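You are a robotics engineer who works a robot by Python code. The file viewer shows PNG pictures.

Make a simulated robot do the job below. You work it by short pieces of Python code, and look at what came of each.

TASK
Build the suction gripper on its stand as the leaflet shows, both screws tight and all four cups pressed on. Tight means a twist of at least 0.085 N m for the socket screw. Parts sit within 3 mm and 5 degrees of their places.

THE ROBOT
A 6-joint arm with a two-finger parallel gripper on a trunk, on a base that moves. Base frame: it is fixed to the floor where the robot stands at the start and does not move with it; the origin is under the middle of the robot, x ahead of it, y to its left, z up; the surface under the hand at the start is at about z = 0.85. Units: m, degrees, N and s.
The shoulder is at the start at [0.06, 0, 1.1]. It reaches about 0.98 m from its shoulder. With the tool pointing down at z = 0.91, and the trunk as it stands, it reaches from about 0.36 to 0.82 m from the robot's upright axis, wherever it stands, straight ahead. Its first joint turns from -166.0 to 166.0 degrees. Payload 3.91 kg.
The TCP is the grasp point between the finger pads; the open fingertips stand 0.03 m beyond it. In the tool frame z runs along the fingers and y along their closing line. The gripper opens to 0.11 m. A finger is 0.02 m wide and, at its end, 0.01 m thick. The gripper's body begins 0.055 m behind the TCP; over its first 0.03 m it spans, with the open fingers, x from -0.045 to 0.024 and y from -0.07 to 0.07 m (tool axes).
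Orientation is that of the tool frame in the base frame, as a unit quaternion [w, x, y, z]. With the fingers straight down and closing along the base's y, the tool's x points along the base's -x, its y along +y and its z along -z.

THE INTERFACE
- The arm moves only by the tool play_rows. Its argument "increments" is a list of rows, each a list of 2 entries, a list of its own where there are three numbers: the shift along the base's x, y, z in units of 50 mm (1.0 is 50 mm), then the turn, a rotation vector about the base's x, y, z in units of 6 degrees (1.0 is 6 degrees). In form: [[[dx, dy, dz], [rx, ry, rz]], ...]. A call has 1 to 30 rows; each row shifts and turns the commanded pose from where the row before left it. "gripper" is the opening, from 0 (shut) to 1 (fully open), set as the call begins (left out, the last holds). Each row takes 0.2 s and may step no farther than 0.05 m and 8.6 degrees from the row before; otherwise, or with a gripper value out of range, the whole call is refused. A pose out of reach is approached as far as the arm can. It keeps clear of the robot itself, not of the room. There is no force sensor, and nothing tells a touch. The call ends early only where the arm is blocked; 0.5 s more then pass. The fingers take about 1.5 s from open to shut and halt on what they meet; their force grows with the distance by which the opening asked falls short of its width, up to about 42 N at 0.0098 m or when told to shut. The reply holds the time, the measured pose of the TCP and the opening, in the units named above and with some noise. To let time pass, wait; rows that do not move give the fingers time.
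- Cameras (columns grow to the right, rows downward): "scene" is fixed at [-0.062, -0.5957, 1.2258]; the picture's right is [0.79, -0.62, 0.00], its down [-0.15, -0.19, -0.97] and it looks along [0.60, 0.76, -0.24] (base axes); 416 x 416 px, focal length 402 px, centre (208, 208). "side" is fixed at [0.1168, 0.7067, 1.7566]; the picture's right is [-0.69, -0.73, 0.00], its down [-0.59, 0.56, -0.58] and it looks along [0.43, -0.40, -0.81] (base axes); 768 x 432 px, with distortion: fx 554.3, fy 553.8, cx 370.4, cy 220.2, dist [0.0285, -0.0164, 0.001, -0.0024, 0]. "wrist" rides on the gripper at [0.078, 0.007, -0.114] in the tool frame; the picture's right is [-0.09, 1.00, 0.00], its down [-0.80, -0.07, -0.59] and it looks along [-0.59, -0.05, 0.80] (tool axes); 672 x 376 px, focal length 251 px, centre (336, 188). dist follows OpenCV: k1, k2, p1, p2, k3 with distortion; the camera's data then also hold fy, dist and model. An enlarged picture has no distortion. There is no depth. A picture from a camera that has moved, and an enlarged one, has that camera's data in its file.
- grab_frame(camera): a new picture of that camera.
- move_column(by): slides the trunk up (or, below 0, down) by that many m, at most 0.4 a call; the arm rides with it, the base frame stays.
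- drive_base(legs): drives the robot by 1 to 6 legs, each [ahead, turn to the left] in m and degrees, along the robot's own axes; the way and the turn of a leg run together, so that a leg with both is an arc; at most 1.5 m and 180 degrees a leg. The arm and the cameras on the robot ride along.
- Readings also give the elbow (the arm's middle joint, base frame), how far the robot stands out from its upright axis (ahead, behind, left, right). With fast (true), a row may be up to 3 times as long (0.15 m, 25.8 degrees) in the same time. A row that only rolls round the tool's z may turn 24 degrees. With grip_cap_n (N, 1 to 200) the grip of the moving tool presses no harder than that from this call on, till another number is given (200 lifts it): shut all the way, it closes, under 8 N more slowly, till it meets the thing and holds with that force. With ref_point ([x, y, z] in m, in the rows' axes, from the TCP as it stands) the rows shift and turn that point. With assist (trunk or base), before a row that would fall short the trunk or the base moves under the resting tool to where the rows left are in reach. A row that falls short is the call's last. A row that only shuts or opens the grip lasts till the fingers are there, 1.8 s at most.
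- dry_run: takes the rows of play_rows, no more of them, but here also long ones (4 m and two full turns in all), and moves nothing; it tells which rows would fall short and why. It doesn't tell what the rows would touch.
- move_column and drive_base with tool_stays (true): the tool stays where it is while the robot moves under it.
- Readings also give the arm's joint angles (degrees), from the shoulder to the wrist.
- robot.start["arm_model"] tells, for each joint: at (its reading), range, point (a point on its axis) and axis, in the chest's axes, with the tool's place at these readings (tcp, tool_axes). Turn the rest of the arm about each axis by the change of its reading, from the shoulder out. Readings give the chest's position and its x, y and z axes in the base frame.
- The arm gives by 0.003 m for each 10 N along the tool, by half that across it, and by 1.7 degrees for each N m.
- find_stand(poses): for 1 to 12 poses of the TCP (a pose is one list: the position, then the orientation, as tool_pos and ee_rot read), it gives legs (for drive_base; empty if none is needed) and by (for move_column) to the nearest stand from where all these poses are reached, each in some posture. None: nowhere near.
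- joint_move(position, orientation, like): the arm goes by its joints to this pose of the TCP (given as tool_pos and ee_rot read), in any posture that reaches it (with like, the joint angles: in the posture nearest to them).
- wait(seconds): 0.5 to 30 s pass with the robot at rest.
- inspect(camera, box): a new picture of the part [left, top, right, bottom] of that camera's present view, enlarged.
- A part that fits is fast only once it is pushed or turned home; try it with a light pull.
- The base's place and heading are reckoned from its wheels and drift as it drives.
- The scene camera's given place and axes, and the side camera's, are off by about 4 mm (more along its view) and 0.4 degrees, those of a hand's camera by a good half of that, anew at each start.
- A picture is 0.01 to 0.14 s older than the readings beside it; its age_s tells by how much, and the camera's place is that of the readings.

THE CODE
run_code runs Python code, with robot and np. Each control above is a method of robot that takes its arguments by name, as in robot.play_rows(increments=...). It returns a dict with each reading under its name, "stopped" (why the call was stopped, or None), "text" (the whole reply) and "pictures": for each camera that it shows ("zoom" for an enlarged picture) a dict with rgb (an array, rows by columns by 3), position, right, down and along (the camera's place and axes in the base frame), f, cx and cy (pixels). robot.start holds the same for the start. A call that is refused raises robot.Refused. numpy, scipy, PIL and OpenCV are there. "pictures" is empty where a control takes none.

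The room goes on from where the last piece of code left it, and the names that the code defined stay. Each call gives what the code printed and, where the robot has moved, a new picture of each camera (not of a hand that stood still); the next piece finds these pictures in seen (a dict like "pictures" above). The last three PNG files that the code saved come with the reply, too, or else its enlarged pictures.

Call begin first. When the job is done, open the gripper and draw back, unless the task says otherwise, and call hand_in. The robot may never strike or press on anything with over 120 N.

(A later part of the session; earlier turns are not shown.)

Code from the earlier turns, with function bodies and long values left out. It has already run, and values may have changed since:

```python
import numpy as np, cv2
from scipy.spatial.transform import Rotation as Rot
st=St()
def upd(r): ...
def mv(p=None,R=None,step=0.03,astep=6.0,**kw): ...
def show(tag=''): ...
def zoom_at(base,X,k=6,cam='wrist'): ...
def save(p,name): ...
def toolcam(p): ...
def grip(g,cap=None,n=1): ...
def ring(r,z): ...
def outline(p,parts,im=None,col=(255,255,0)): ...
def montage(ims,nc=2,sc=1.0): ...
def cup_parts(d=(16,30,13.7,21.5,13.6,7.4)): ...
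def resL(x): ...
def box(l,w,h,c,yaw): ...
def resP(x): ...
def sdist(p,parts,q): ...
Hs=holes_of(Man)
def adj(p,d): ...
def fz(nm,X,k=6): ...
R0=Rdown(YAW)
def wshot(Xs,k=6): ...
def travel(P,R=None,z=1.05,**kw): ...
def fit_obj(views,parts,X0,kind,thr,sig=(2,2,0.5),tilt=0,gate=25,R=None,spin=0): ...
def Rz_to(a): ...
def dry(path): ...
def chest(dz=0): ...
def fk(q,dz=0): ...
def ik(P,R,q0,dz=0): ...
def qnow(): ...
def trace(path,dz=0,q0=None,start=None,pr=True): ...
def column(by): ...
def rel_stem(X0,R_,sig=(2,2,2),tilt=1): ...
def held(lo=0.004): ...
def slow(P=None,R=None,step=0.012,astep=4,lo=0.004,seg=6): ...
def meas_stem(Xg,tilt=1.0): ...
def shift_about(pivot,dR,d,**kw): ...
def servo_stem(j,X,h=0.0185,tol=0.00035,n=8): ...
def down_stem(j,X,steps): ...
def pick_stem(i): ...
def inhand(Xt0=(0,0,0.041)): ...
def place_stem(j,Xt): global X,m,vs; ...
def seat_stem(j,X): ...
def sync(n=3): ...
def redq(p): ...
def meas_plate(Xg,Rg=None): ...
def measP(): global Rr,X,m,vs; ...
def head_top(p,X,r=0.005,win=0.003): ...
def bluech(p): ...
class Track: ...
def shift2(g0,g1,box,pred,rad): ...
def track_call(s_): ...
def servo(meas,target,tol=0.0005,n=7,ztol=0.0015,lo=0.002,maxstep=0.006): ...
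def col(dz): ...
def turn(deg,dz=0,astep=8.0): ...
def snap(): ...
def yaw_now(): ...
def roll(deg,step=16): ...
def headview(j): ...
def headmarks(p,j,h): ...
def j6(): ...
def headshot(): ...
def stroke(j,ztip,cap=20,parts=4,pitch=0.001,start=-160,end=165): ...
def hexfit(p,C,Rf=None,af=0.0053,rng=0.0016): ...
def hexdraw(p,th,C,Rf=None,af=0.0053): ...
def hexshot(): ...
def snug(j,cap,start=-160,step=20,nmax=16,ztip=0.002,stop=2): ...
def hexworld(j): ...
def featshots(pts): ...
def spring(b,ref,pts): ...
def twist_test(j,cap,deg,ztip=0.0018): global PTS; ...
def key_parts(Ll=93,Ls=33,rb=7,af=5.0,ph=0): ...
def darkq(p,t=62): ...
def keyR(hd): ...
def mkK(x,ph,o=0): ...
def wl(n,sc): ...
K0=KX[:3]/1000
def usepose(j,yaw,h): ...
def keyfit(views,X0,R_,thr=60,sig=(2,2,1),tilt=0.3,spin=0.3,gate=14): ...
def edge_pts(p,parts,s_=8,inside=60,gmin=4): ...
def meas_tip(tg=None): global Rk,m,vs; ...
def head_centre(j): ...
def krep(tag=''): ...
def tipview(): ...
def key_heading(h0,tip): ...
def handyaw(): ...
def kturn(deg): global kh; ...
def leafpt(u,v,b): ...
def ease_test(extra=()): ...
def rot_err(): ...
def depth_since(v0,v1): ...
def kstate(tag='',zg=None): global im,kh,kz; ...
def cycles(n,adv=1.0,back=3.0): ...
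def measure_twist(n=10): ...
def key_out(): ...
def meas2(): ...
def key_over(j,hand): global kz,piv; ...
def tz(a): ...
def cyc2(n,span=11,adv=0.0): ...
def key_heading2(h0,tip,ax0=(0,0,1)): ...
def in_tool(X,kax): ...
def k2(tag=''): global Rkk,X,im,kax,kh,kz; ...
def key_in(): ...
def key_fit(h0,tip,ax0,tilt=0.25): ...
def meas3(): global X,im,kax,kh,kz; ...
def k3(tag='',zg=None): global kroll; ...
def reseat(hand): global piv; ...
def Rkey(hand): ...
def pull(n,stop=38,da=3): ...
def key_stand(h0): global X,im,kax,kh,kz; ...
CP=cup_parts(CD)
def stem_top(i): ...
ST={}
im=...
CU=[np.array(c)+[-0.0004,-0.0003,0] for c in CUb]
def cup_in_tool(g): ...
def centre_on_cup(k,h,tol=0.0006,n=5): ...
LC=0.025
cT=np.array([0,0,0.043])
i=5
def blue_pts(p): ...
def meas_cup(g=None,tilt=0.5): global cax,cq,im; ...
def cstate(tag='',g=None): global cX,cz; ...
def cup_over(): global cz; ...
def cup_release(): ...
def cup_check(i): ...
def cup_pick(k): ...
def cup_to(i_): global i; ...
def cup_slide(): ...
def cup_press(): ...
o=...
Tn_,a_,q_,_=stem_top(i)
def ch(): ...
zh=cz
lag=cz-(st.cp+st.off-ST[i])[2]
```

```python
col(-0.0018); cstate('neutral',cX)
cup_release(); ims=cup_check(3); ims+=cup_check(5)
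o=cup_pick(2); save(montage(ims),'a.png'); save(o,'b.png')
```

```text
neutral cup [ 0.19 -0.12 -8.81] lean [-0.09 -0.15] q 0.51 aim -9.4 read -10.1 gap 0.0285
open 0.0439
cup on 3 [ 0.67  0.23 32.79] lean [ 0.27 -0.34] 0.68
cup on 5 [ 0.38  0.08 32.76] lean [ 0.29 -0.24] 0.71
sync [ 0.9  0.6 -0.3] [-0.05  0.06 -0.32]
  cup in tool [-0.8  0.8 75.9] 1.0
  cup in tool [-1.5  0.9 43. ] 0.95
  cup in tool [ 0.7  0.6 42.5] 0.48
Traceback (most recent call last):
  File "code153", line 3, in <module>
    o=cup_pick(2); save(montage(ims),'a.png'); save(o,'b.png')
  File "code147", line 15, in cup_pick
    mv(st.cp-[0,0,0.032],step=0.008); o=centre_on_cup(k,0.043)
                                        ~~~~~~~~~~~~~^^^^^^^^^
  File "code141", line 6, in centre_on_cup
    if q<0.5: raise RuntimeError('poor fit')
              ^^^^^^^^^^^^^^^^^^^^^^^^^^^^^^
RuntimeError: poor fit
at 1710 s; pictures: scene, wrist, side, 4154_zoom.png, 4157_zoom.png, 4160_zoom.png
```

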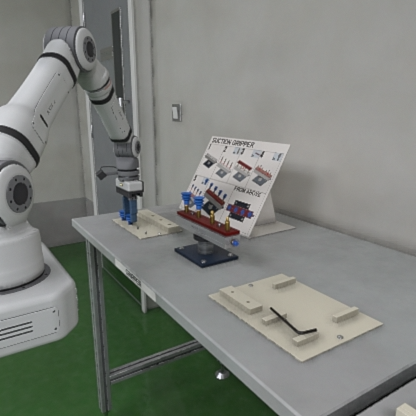

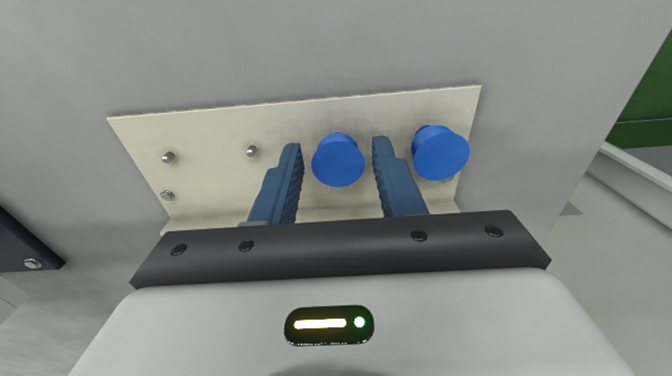

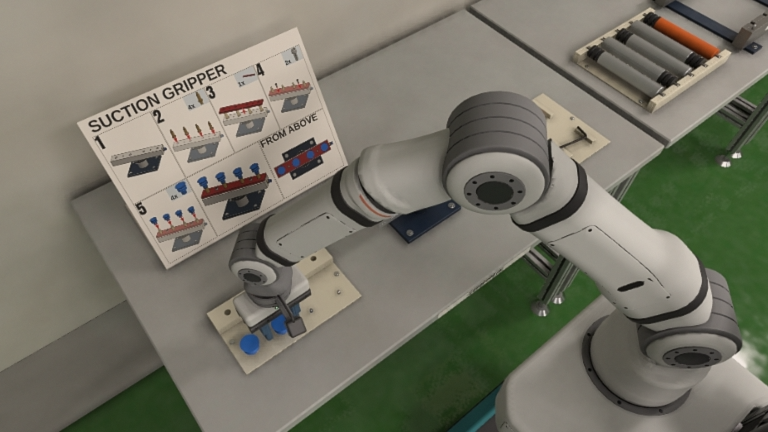

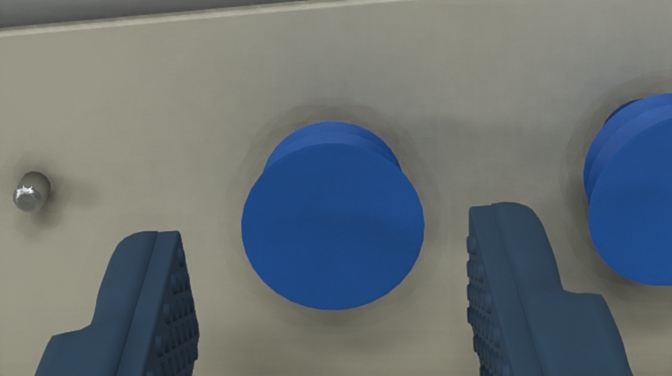

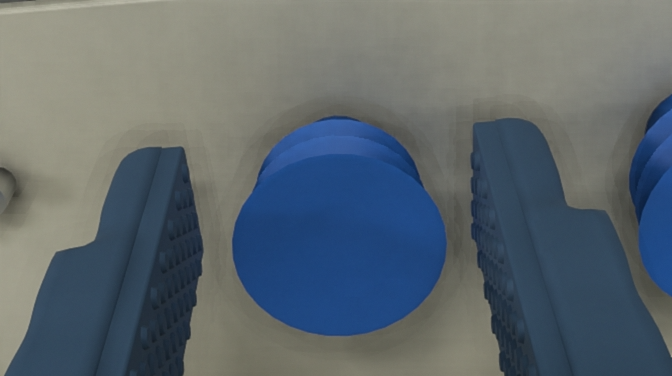

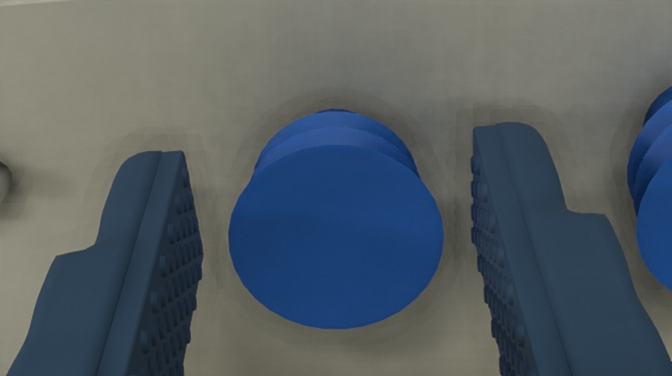

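```python
k=2
def cup_in_tool(g,zs=0.2):
    p=toolcam(zoom_at(st.tb,g+[0,0,-0.012],4)); Rc=Rot.from_euler('x',180,degrees=True)
    X,R_,m,q=fit_obj([p],CP,g,'blue',0.42,sig=(2,2,zs),tilt=0.01,gate=25,R=Rc)
    return X,q,outline(p,m)
upd(robot.wait(seconds=0.5)); Xc,q,o=cup_in_tool(np.array([0,0,0.043]),1.0); print(Xc*1000,q); show()
assert np.hypot(Xc[0],Xc[1])<0.0015 and abs(Xc[2]-0.043)<0.002
grip(0,20); upd(robot.wait(seconds=0.7)); print('gap',st.gap); held(LC)
slow(st.cp+[0,0,0.015],step=0.004,lo=LC); slow([st.cp[0],st.cp[1],1.07],lo=LC)
Xc,q,o2=cup_in_tool(cT,1.0); print('held',(Xc*1000).round(1),q)
cup_to(2); a=montage(im)
save(montage([o,o2]),'a.png'); save(a,'b.png')
```

```text
[-0.0804  0.5268 44.2307] 0.99
 p [0.5186 0.5334 0.8967] err mm [-0.72 -1.   -1.15] deg [-0.11  0.12  0.16] gap 0.0439 t 1710.3
gap 0.0295
held [ 0.  0. 44.] 0.76
stem [-0.09 -0.15 41.67]
sync [1.  0.3 0.7] [-0.1   0.07  0.12]
hover cup [-0.35  1.96  7.44] lean [-0.01 -0.24] q 0.46 aim 7.8 read 7.4 gap 0.0295
  err mm [-0.27 -0.52  0.32]
  err mm [-0.33  0.17  0.15]
over cup [-0.36  0.14  3.13] lean [ 0.01 -0.17] q 0.48 aim 3.1 read 2.1 gap 0.0295
at 1732 s; pictures: scene, wrist, side, a.png, b.png
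```

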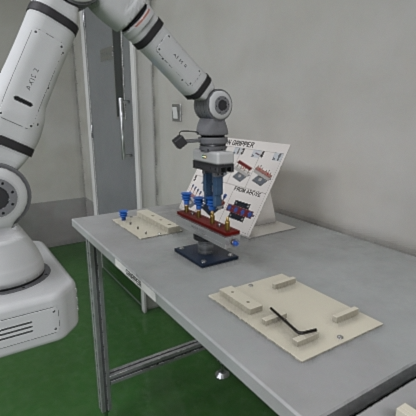

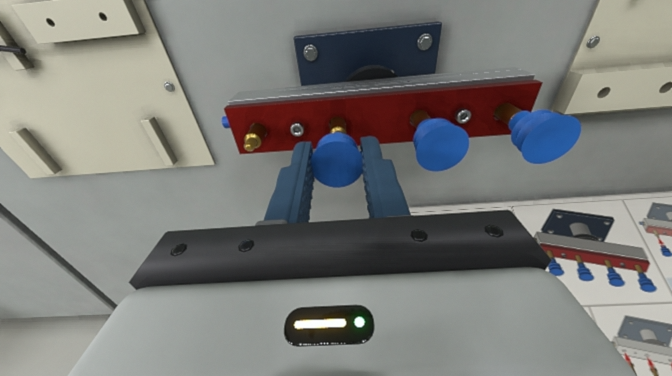

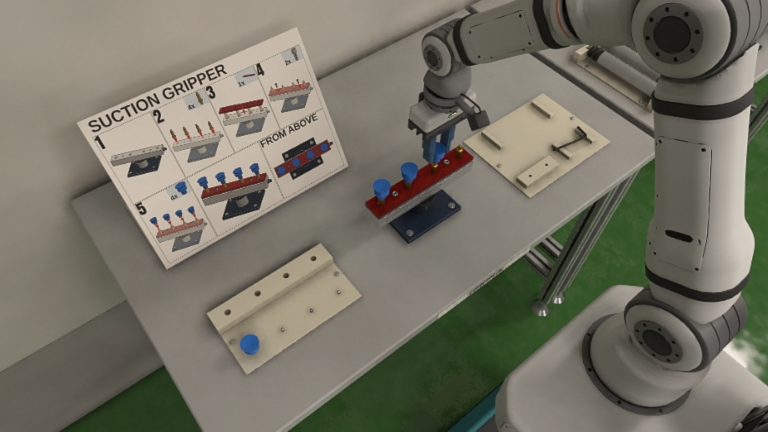

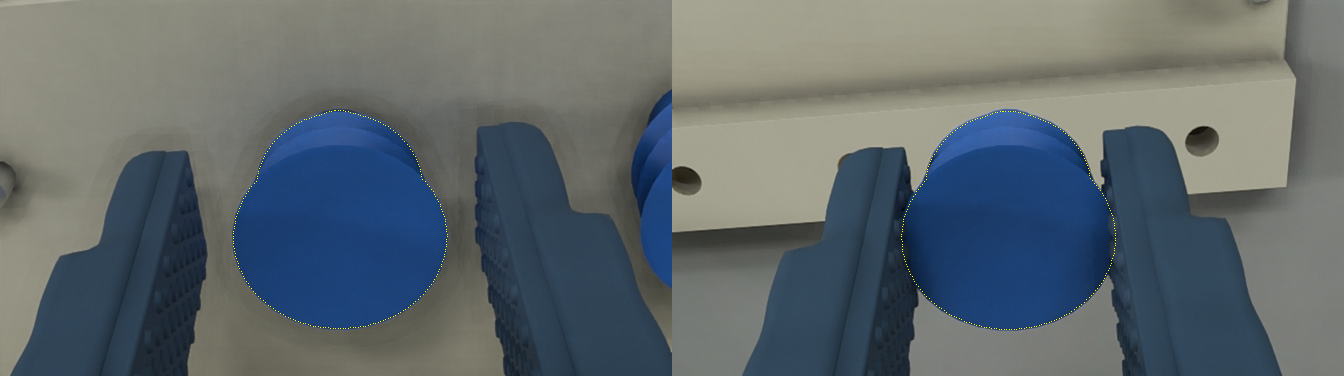

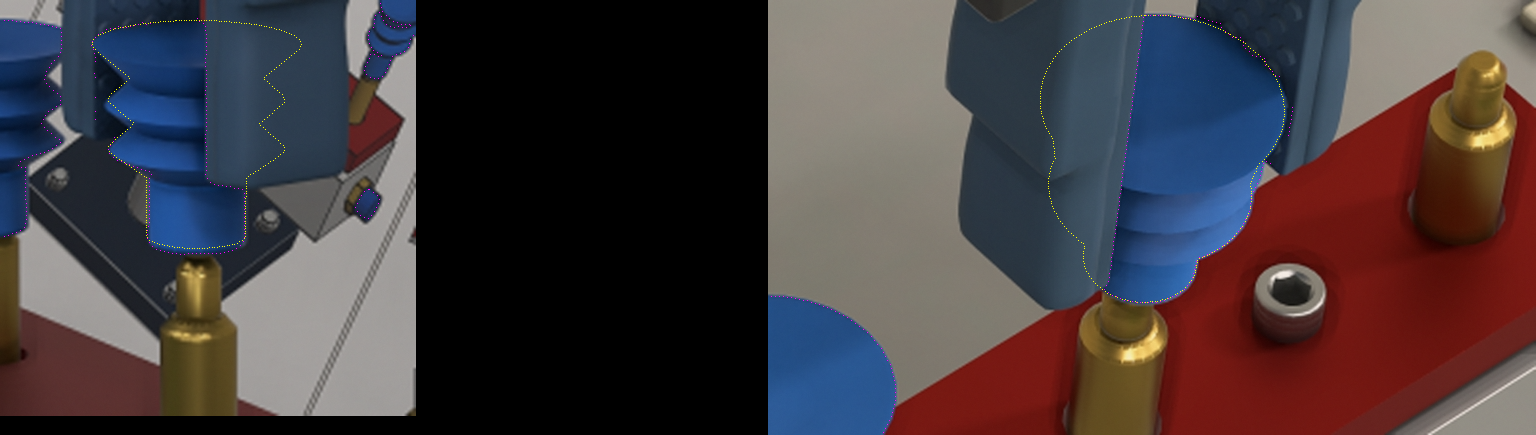

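```python
def aim(): return (st.cp+st.off-ST[i])[2]
def cup_press2():
    grip(0,200)
    for n in range(8):
        col(-0.001 if n<3 else -0.002); cstate('press',np.r_[cX[:2],max(cX[2]-0.0006,ST[i][2]-0.009)])
        lag=cz-aim()
        if lag>0.006: break
    zh=cz
    col((lag-0.001)/2); col((lag-0.001)/2)
    for n in range(4):
        col(0.00055); cstate('pull',cX)
        if cz-zh>0.0004: break
    rise=cz-zh; col(-0.0018); cstate('neutral',cX)
    print('home at %.2f, rise under pull %.2f mm'%(zh*1000,rise*1000)); return zh<-0.0078 and rise<0.0003
ok=cup_slide()
if ok: ok=cup_press2()
print(ok); save(montage(im),'a.png')
```

```text
down cup [-0.15  0.03 -0.21] lean [-0.12 -0.08] q 0.5 aim 0.1 read -1.3 gap 0.0295
down cup [ 0.22  0.29 -2.16] lean [-0.04 -0.21] q 0.5 aim -1.9 read -2.3 gap 0.0295
down cup [ 0.28  0.26 -3.64] lean [-0.17 -0.25] q 0.51 aim -3.9 read -4.7 gap 0.0295
down cup [ 0.11  0.09 -5.9 ] lean [-0.18 -0.26] q 0.51 aim -5.9 read -6.9 gap 0.0295
down cup [ 0.34  0.22 -7.2 ] lean [-0.23 -0.25] q 0.51 aim -7.4 read -7.7 gap 0.0295
press cup [ 0.37  0.14 -8.7 ] lean [-0.11 -0.13] q 0.49 aim -8.4 read -9.5 gap 0.0289
press cup [ 0.42  0.56 -8.77] lean [-0.04 -0.13] q 0.5 aim -9.4 read -9.6 gap 0.0289
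press cup [ 0.38  0.47 -8.61] lean [-0.12  0.01] q 0.51 aim -10.4 read -9.6 gap 0.0289
press cup [ 0.38  0.46 -8.62] lean [-0.19 -0.  ] q 0.49 aim -12.4 read -9.6 gap 0.0289
press cup [ 0.36  0.42 -8.61] lean [-0.18  0.02] q 0.51 aim -14.4 read -9.6 gap 0.0289
press cup [ 0.38  0.49 -8.73] lean [-0.07 -0.11] q 0.51 aim -16.4 read -9.6 gap 0.0289
pull cup [ 0.33  0.32 -8.61] lean [-0.14 -0.  ] q 0.48 aim -9.2 read -9.6 gap 0.0289
pull cup [ 0.35  0.4  -8.73] lean [-0.1  -0.13] q 0.52 aim -8.6 read -9.6 gap 0.0289
pull cup [ 0.33  0.36 -8.75] lean [-0.12 -0.15] q 0.5 aim -8.1 read -9.6 gap 0.0289
pull cup [ 0.31  0.36 -8.72] lean [-0.1  -0.13] q 0.52 aim -7.5 read -9.6 gap 0.0289
neutral cup [ 0.3   0.29 -8.77] lean [-0.11 -0.16] q 0.5 aim -9.3 read -9.6 gap 0.0289
home at -8.73, rise under pull 0.01 mm
True
at 1760 s; pictures: scene, wrist, side, a.png
```

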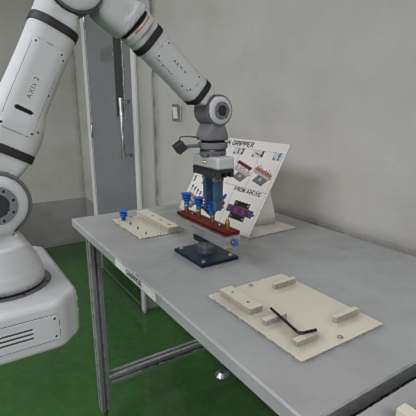

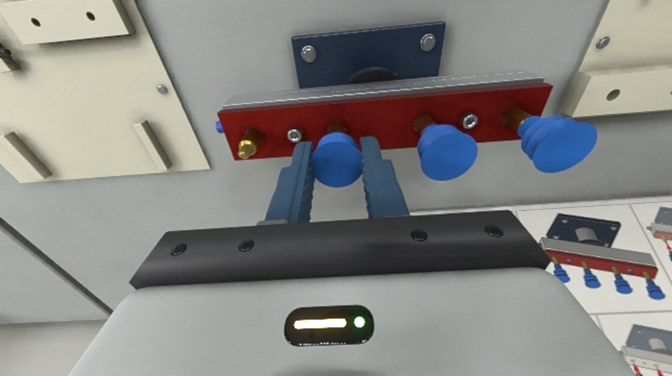

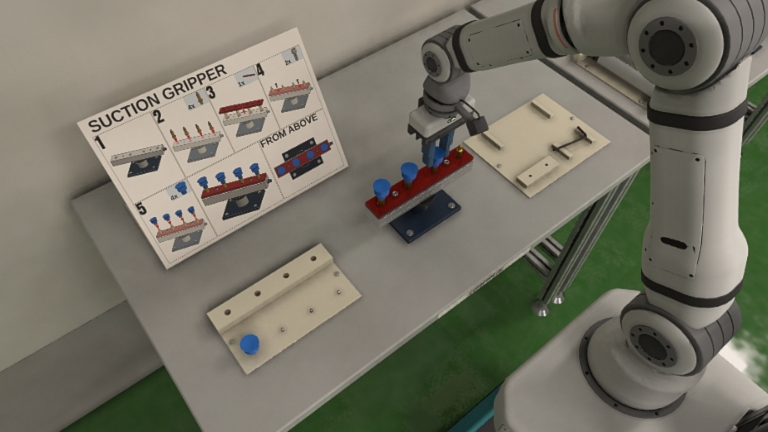

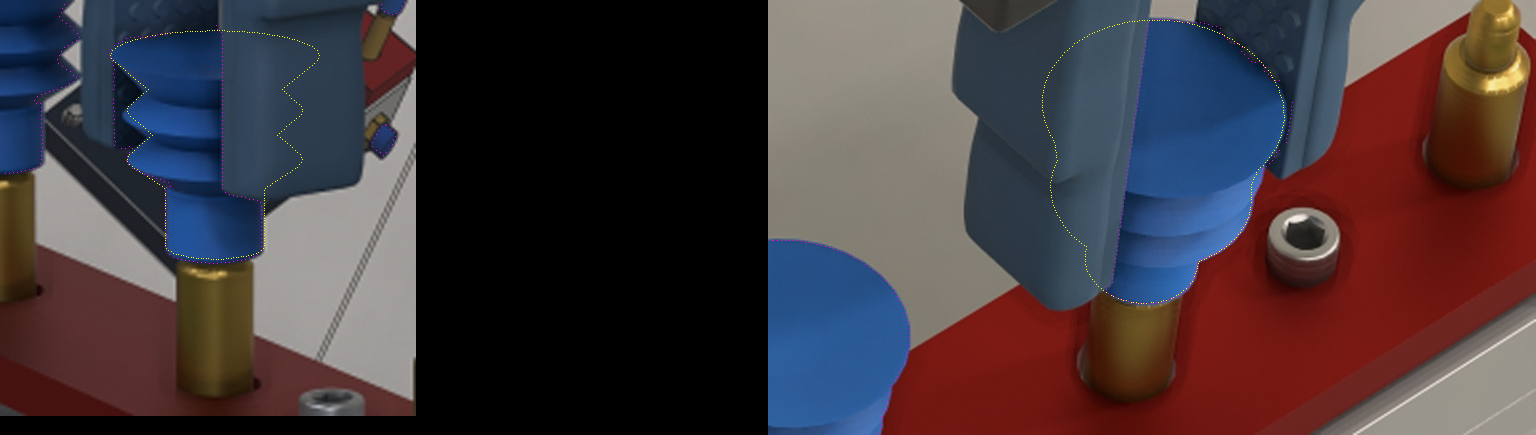

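```python
_cit=cup_in_tool
def cup_in_tool(g,zs=0.8): return _cit(g,zs)
cup_release(); ims=cup_check(2)
mv(np.r_[CU[3][:2],1.07],R0,step=0.03); sync(2)
k=3
mv(CU[k]+[0,0,0.075],R0,step=0.02)
o=centre_on_cup(k,0.075,tol=0.001)
mv(st.cp-[0,0,0.032],step=0.008); o=centre_on_cup(k,0.043)
grip(0,20); upd(robot.wait(seconds=0.7)); print('gap',st.gap); held(LC)
slow(st.cp+[0,0,0.015],step=0.004,lo=LC); slow([st.cp[0],st.cp[1],1.07],lo=LC)
Xc,q,o2=cup_in_tool(cT); print('held',(Xc*1000).round(1),q)
cup_to(0)
save(montage(ims+[o2]),'a.png'); save(montage(im),'b.png')
```

```text
open 0.0437
cup on 2 [-0.03  0.1  32.99] lean [ 0.51 -0.45] 0.68
sync [ 0.7  1.5 -0.2] [ 0.02 -0.02  0.15]
  cup in tool [-0.7 -0.7 76.6] 1.0
  cup in tool [-0.4  0.6 75. ] 1.0
  cup in tool [ 0.1  0.6 42.7] 0.99
  cup in tool [ 0.1  0.6 42.8] 0.99
  cup in tool [ 0.1  0.6 42.7] 1.0
  cup in tool [-0.2 -0.9 43.7] 0.99
  cup in tool [-0.6 -0.1 43.4] 0.99
gap 0.0293
held [-0.5 -0.  43.2] 0.76
stem [-0.41 -0.23 41.72]
sync [ 0.8 -2.3  0.9] [-0.01  0.02 -0.14]
hover cup [0.5  0.96 7.47] lean [ 0.06 -0.38] q 0.58 aim 7.9 read 6.7 gap 0.0293
  err mm [-0.16 -0.11 -0.04]
over cup [-0.15 -0.11  3.02] lean [ 0.07 -0.5 ] q 0.52 aim 3.0 read 1.8 gap 0.0293
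at 1800 s; pictures: scene, wrist, side, a.png, b.png
```

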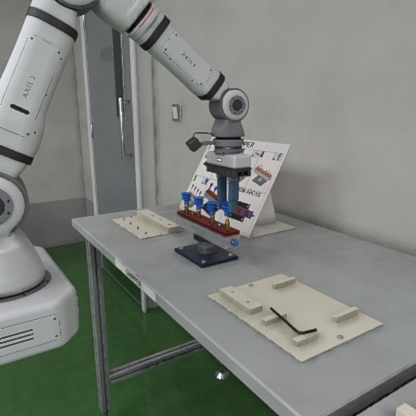

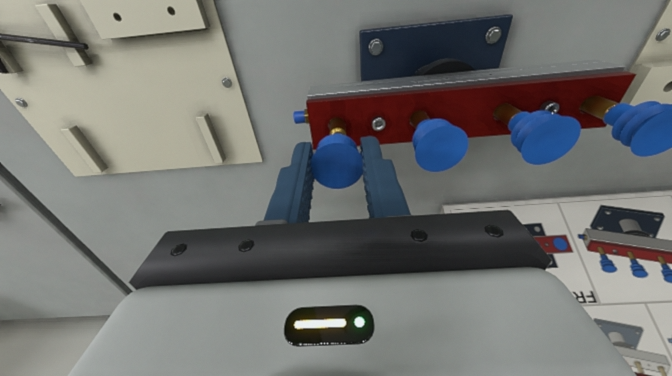

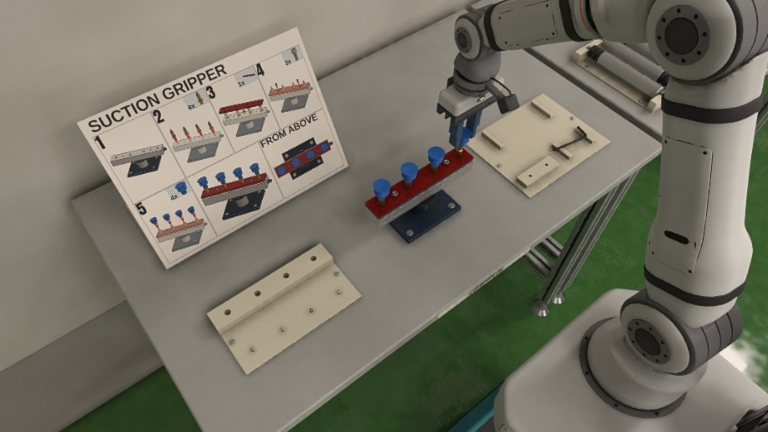

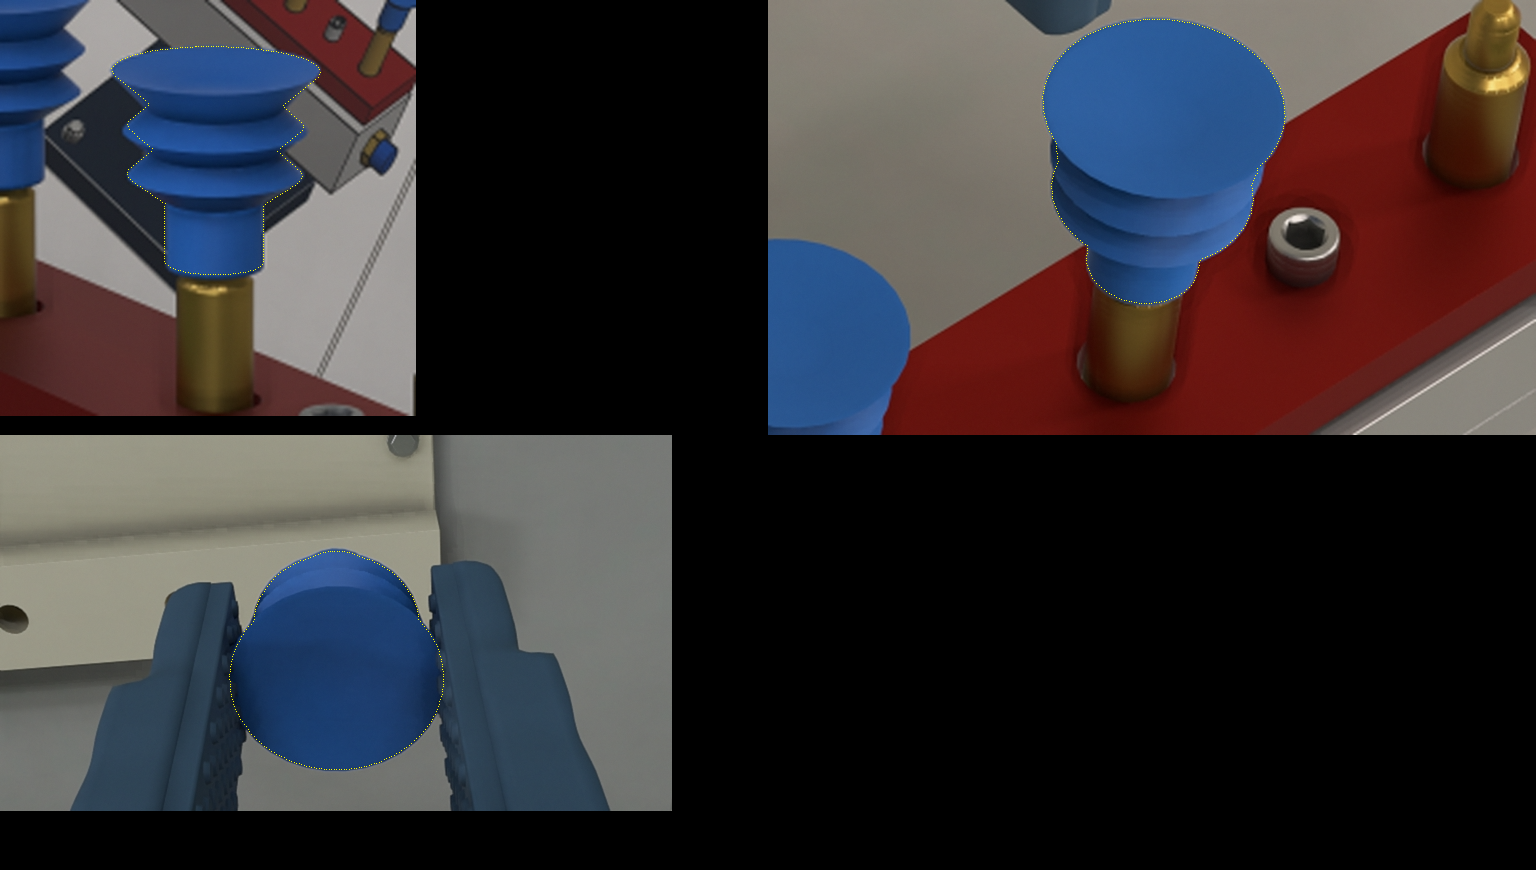

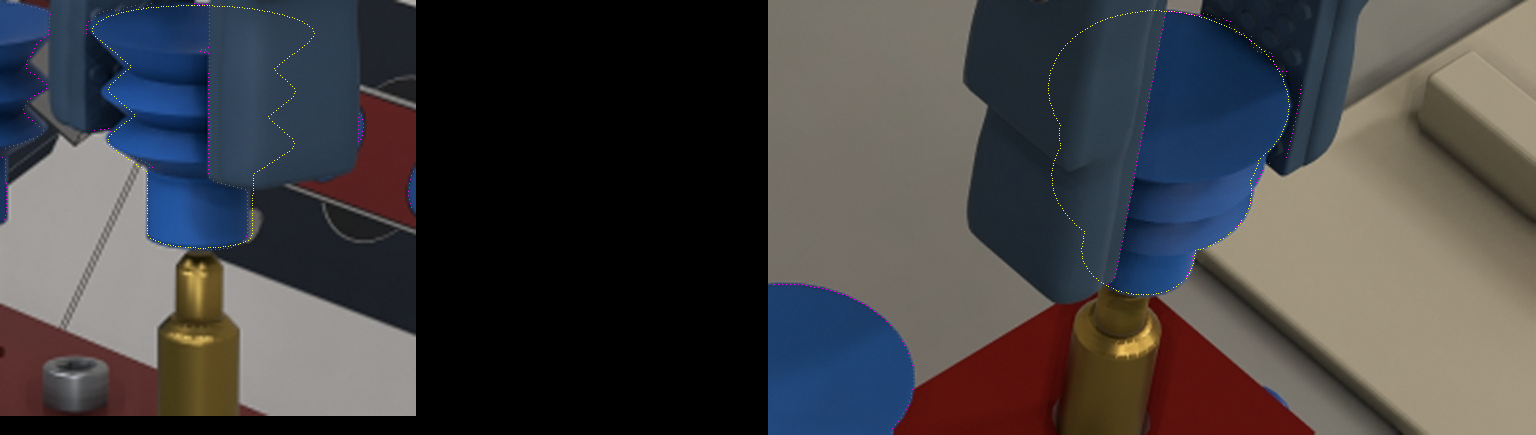

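```python
ok=cup_slide()
if ok: ok=cup_press2()
print(ok); save(montage(im),'a.png')
```

```text
down cup [-0.58 -0.75 -0.19] lean [-0.03 -0.41] q 0.55 aim -0.0 read -2.3 gap 0.0293
down cup [ 0.02 -0.35 -1.58] lean [-0.12 -0.33] q 0.56 aim -2.0 read -2.5 gap 0.0293
down cup [ 0.3  -0.18 -3.94] lean [-0.16 -0.33] q 0.56 aim -4.0 read -5.0 gap 0.0293
down cup [ 0.28 -0.23 -5.94] lean [-0.2  -0.34] q 0.53 aim -6.0 read -7.2 gap 0.0293
down cup [ 0.13 -0.05 -7.33] lean [-0.22 -0.44] q 0.4 aim -7.5 read -8.6 gap 0.0293
press cup [ 0.52  0.22 -9.22] lean [-0.21 -0.28] q 0.5 aim -8.5 read -10.4 gap 0.0288
press cup [ 0.53  0.19 -9.25] lean [-0.18 -0.27] q 0.5 aim -9.5 read -10.4 gap 0.0288
press cup [ 0.51  0.16 -9.25] lean [-0.17 -0.26] q 0.51 aim -10.5 read -10.4 gap 0.0288
press cup [ 0.49  0.13 -9.24] lean [-0.15 -0.28] q 0.51 aim -12.5 read -10.4 gap 0.0288
press cup [ 0.51  0.12 -9.26] lean [-0.12 -0.28] q 0.53 aim -14.5 read -10.4 gap 0.0288
press cup [ 0.51  0.1  -9.26] lean [-0.12 -0.28] q 0.52 aim -16.5 read -10.4 gap 0.0288
pull cup [ 0.5   0.08 -9.22] lean [-0.07 -0.33] q 0.51 aim -9.7 read -10.4 gap 0.0288
pull cup [ 0.5   0.06 -9.23] lean [-0.05 -0.3 ] q 0.52 aim -9.2 read -10.4 gap 0.0288
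pull cup [ 0.47  0.03 -9.22] lean [-0.06 -0.33] q 0.52 aim -8.6 read -10.4 gap 0.0288
pull cup [ 0.45  0.01 -9.22] lean [-0.07 -0.33] q 0.52 aim -8.1 read -10.4 gap 0.0288
neutral cup [ 0.42 -0.03 -9.22] lean [-0.06 -0.33] q 0.52 aim -9.9 read -10.4 gap 0.0288
home at -9.26, rise under pull 0.04 mm
True
at 1827 s; pictures: scene, wrist, side, a.png
```

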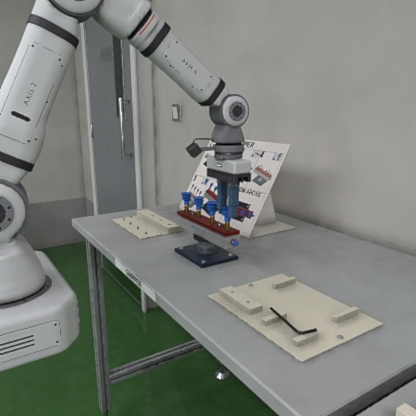

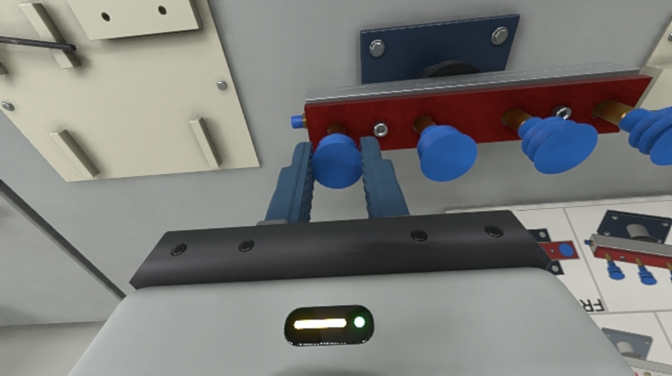

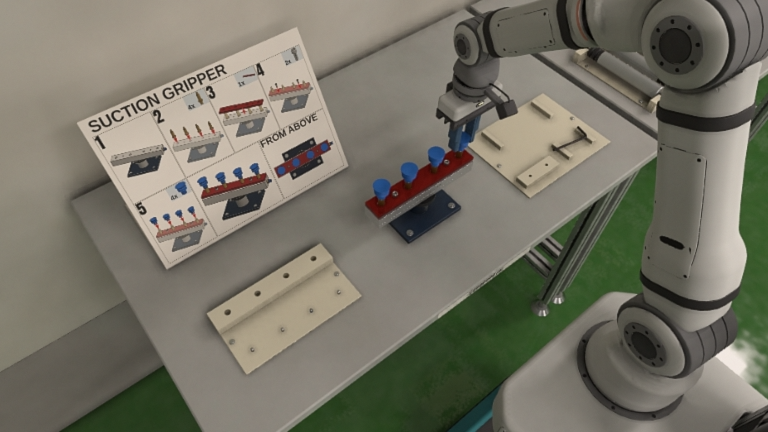

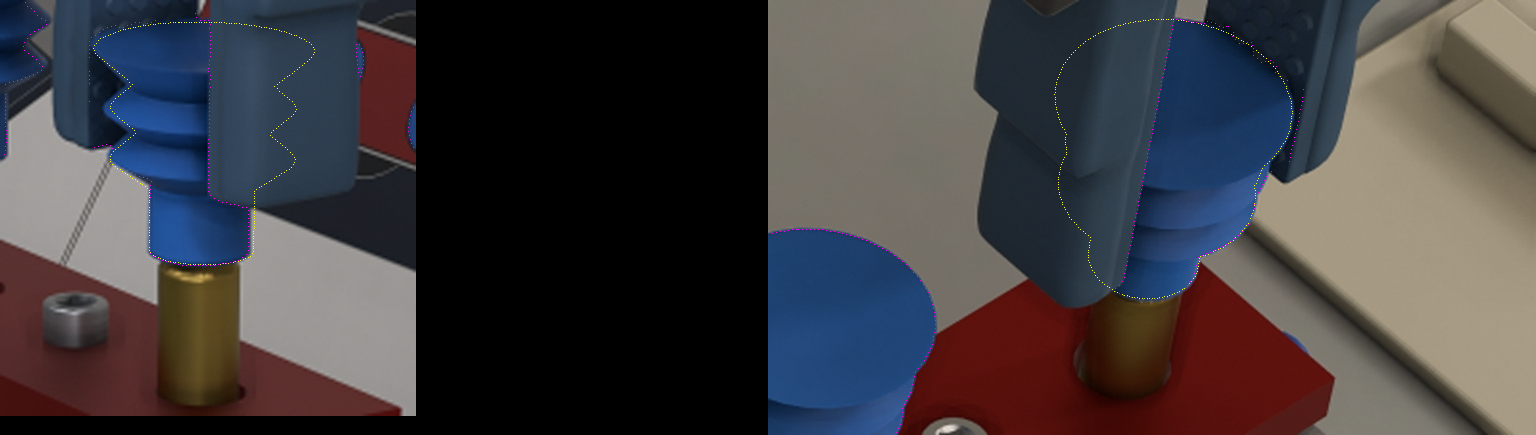

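```python
cup_release()
mv([st.cp[0],st.cp[1],1.13],step=0.02); mv([0.45,-0.02,1.17],R0,step=0.02,gripper=1.0); upd(robot.wait(seconds=2.0)); show()
ims=[]
for i_ in (0,2,3,5): ims+=cup_check(i_)
print('sockets near, far',head_centre(1)[0],head_centre(4)[0])
C=np.array([0.5391,0.1695,0.95])
a=robot.inspect(camera='side',box=[170,120,350,222])['pictures']['zoom']['rgb']
save(montage([a,fz('side',C,4)['rgb'],fz('scene',C,5)['rgb'],fz('side',K0+[0.01,0.03,0.0],6)['rgb']]),'a.png')
b=robot.inspect(camera='side',box=[195,155,285,206])['pictures']['zoom']['rgb']
c=robot.inspect(camera='side',box=[255,60,330,115])['pictures']['zoom']['rgb']
save(montage([b,c]),'b.png')
```

```text
open 0.0438
 p [ 0.451  -0.0201  1.1699] err mm [ 1.  -0.1 -0.1] deg [ 0.11 -0.12  0.04] gap 0.1103 t 1836.0
cup on 0 [-0.3  -0.07 32.91] lean [ 0.24 -0.33] 0.63
cup on 2 [-0.06  0.04 32.99] lean [ 0.53 -0.38] 0.67
cup on 3 [ 0.62  0.18 32.77] lean [ 0.27 -0.32] 0.69
cup on 5 [ 0.39  0.03 32.74] lean [ 0.33 -0.25] 0.71
sockets near, far 30.981901812307076 49.73247896028958
at 1836 s; pictures: scene, wrist, side, a.png, b.png
```

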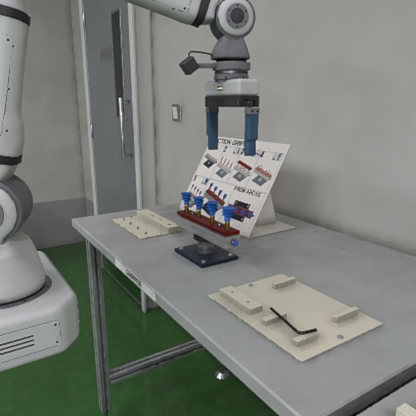

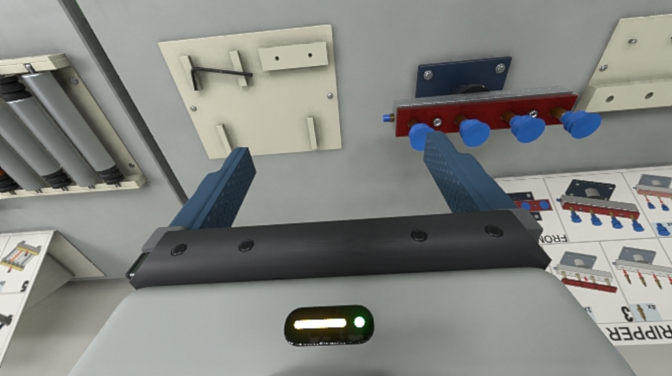

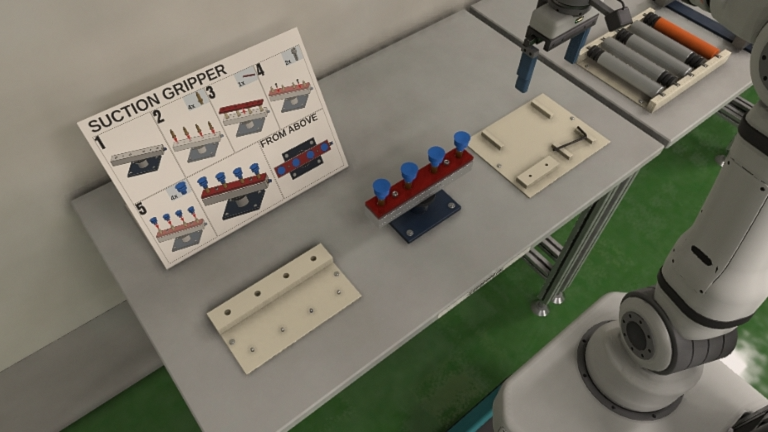

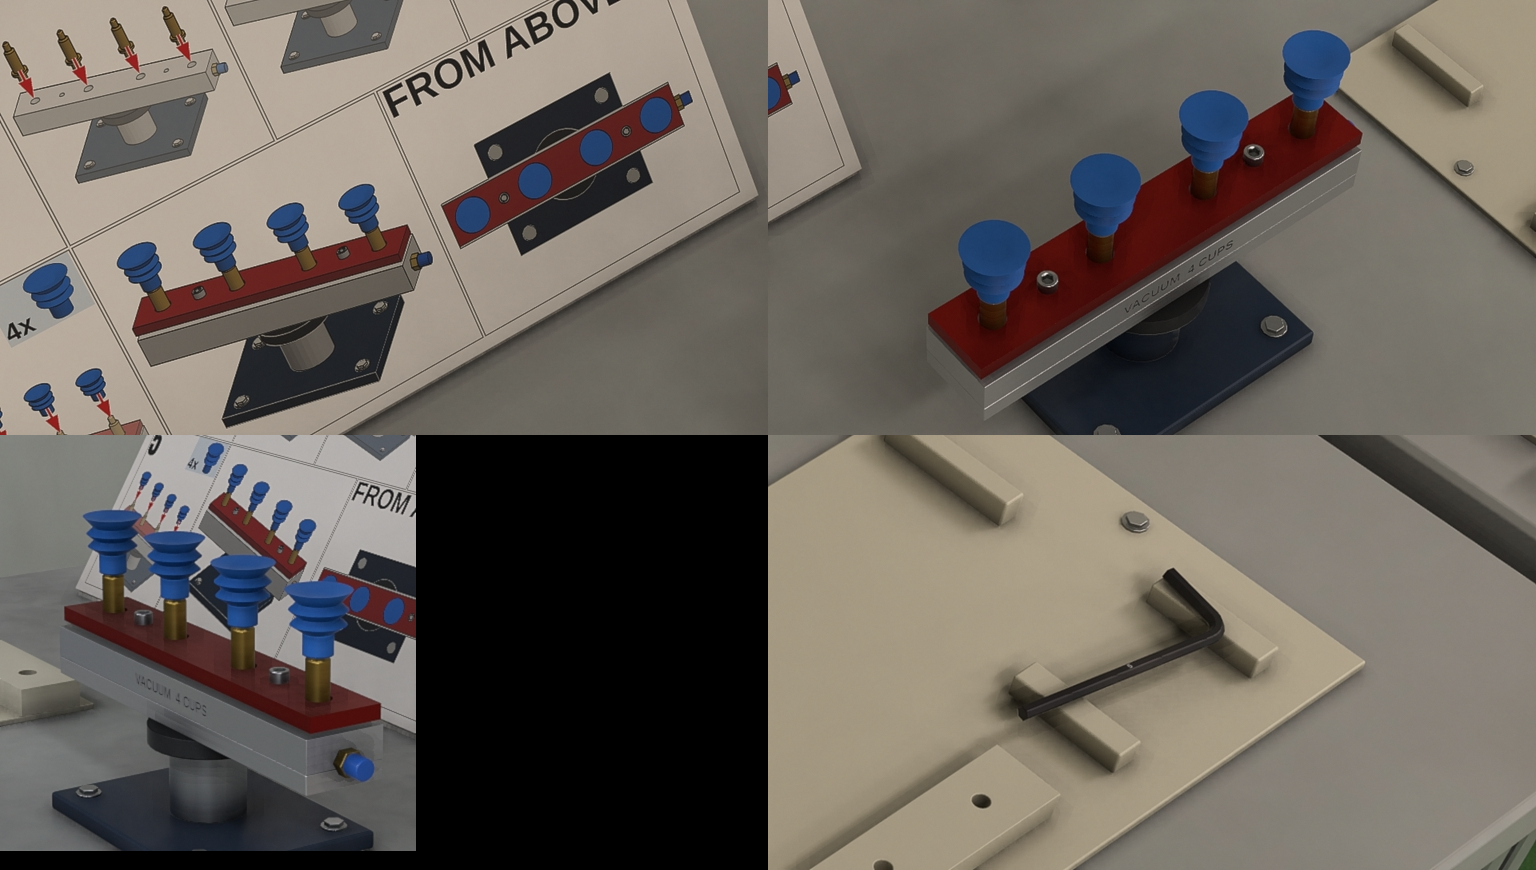

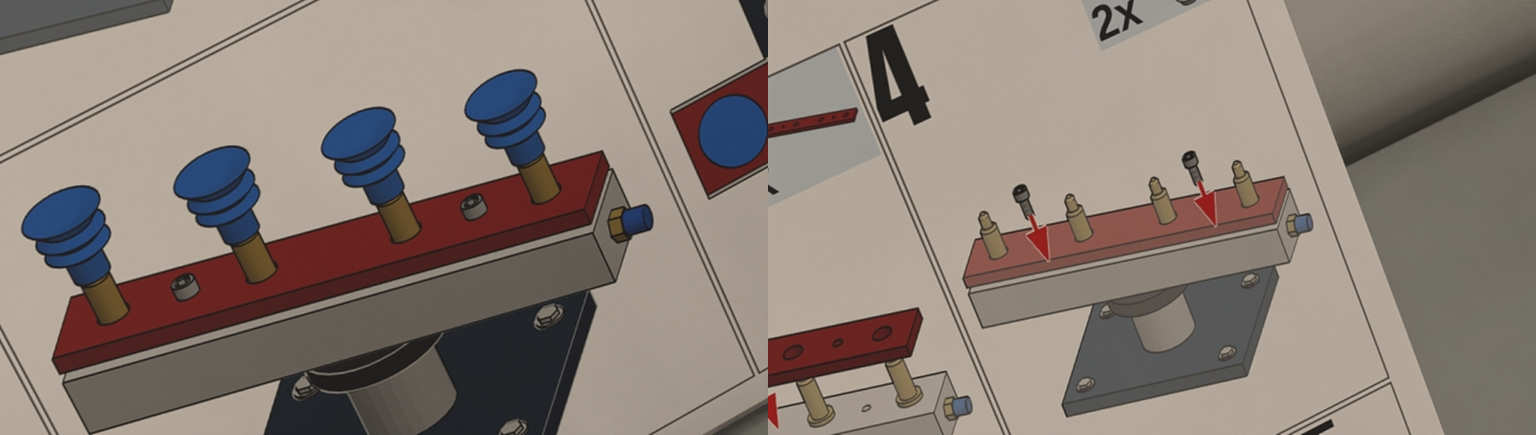

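Request:
hand_in()

```text
Handed in.
```

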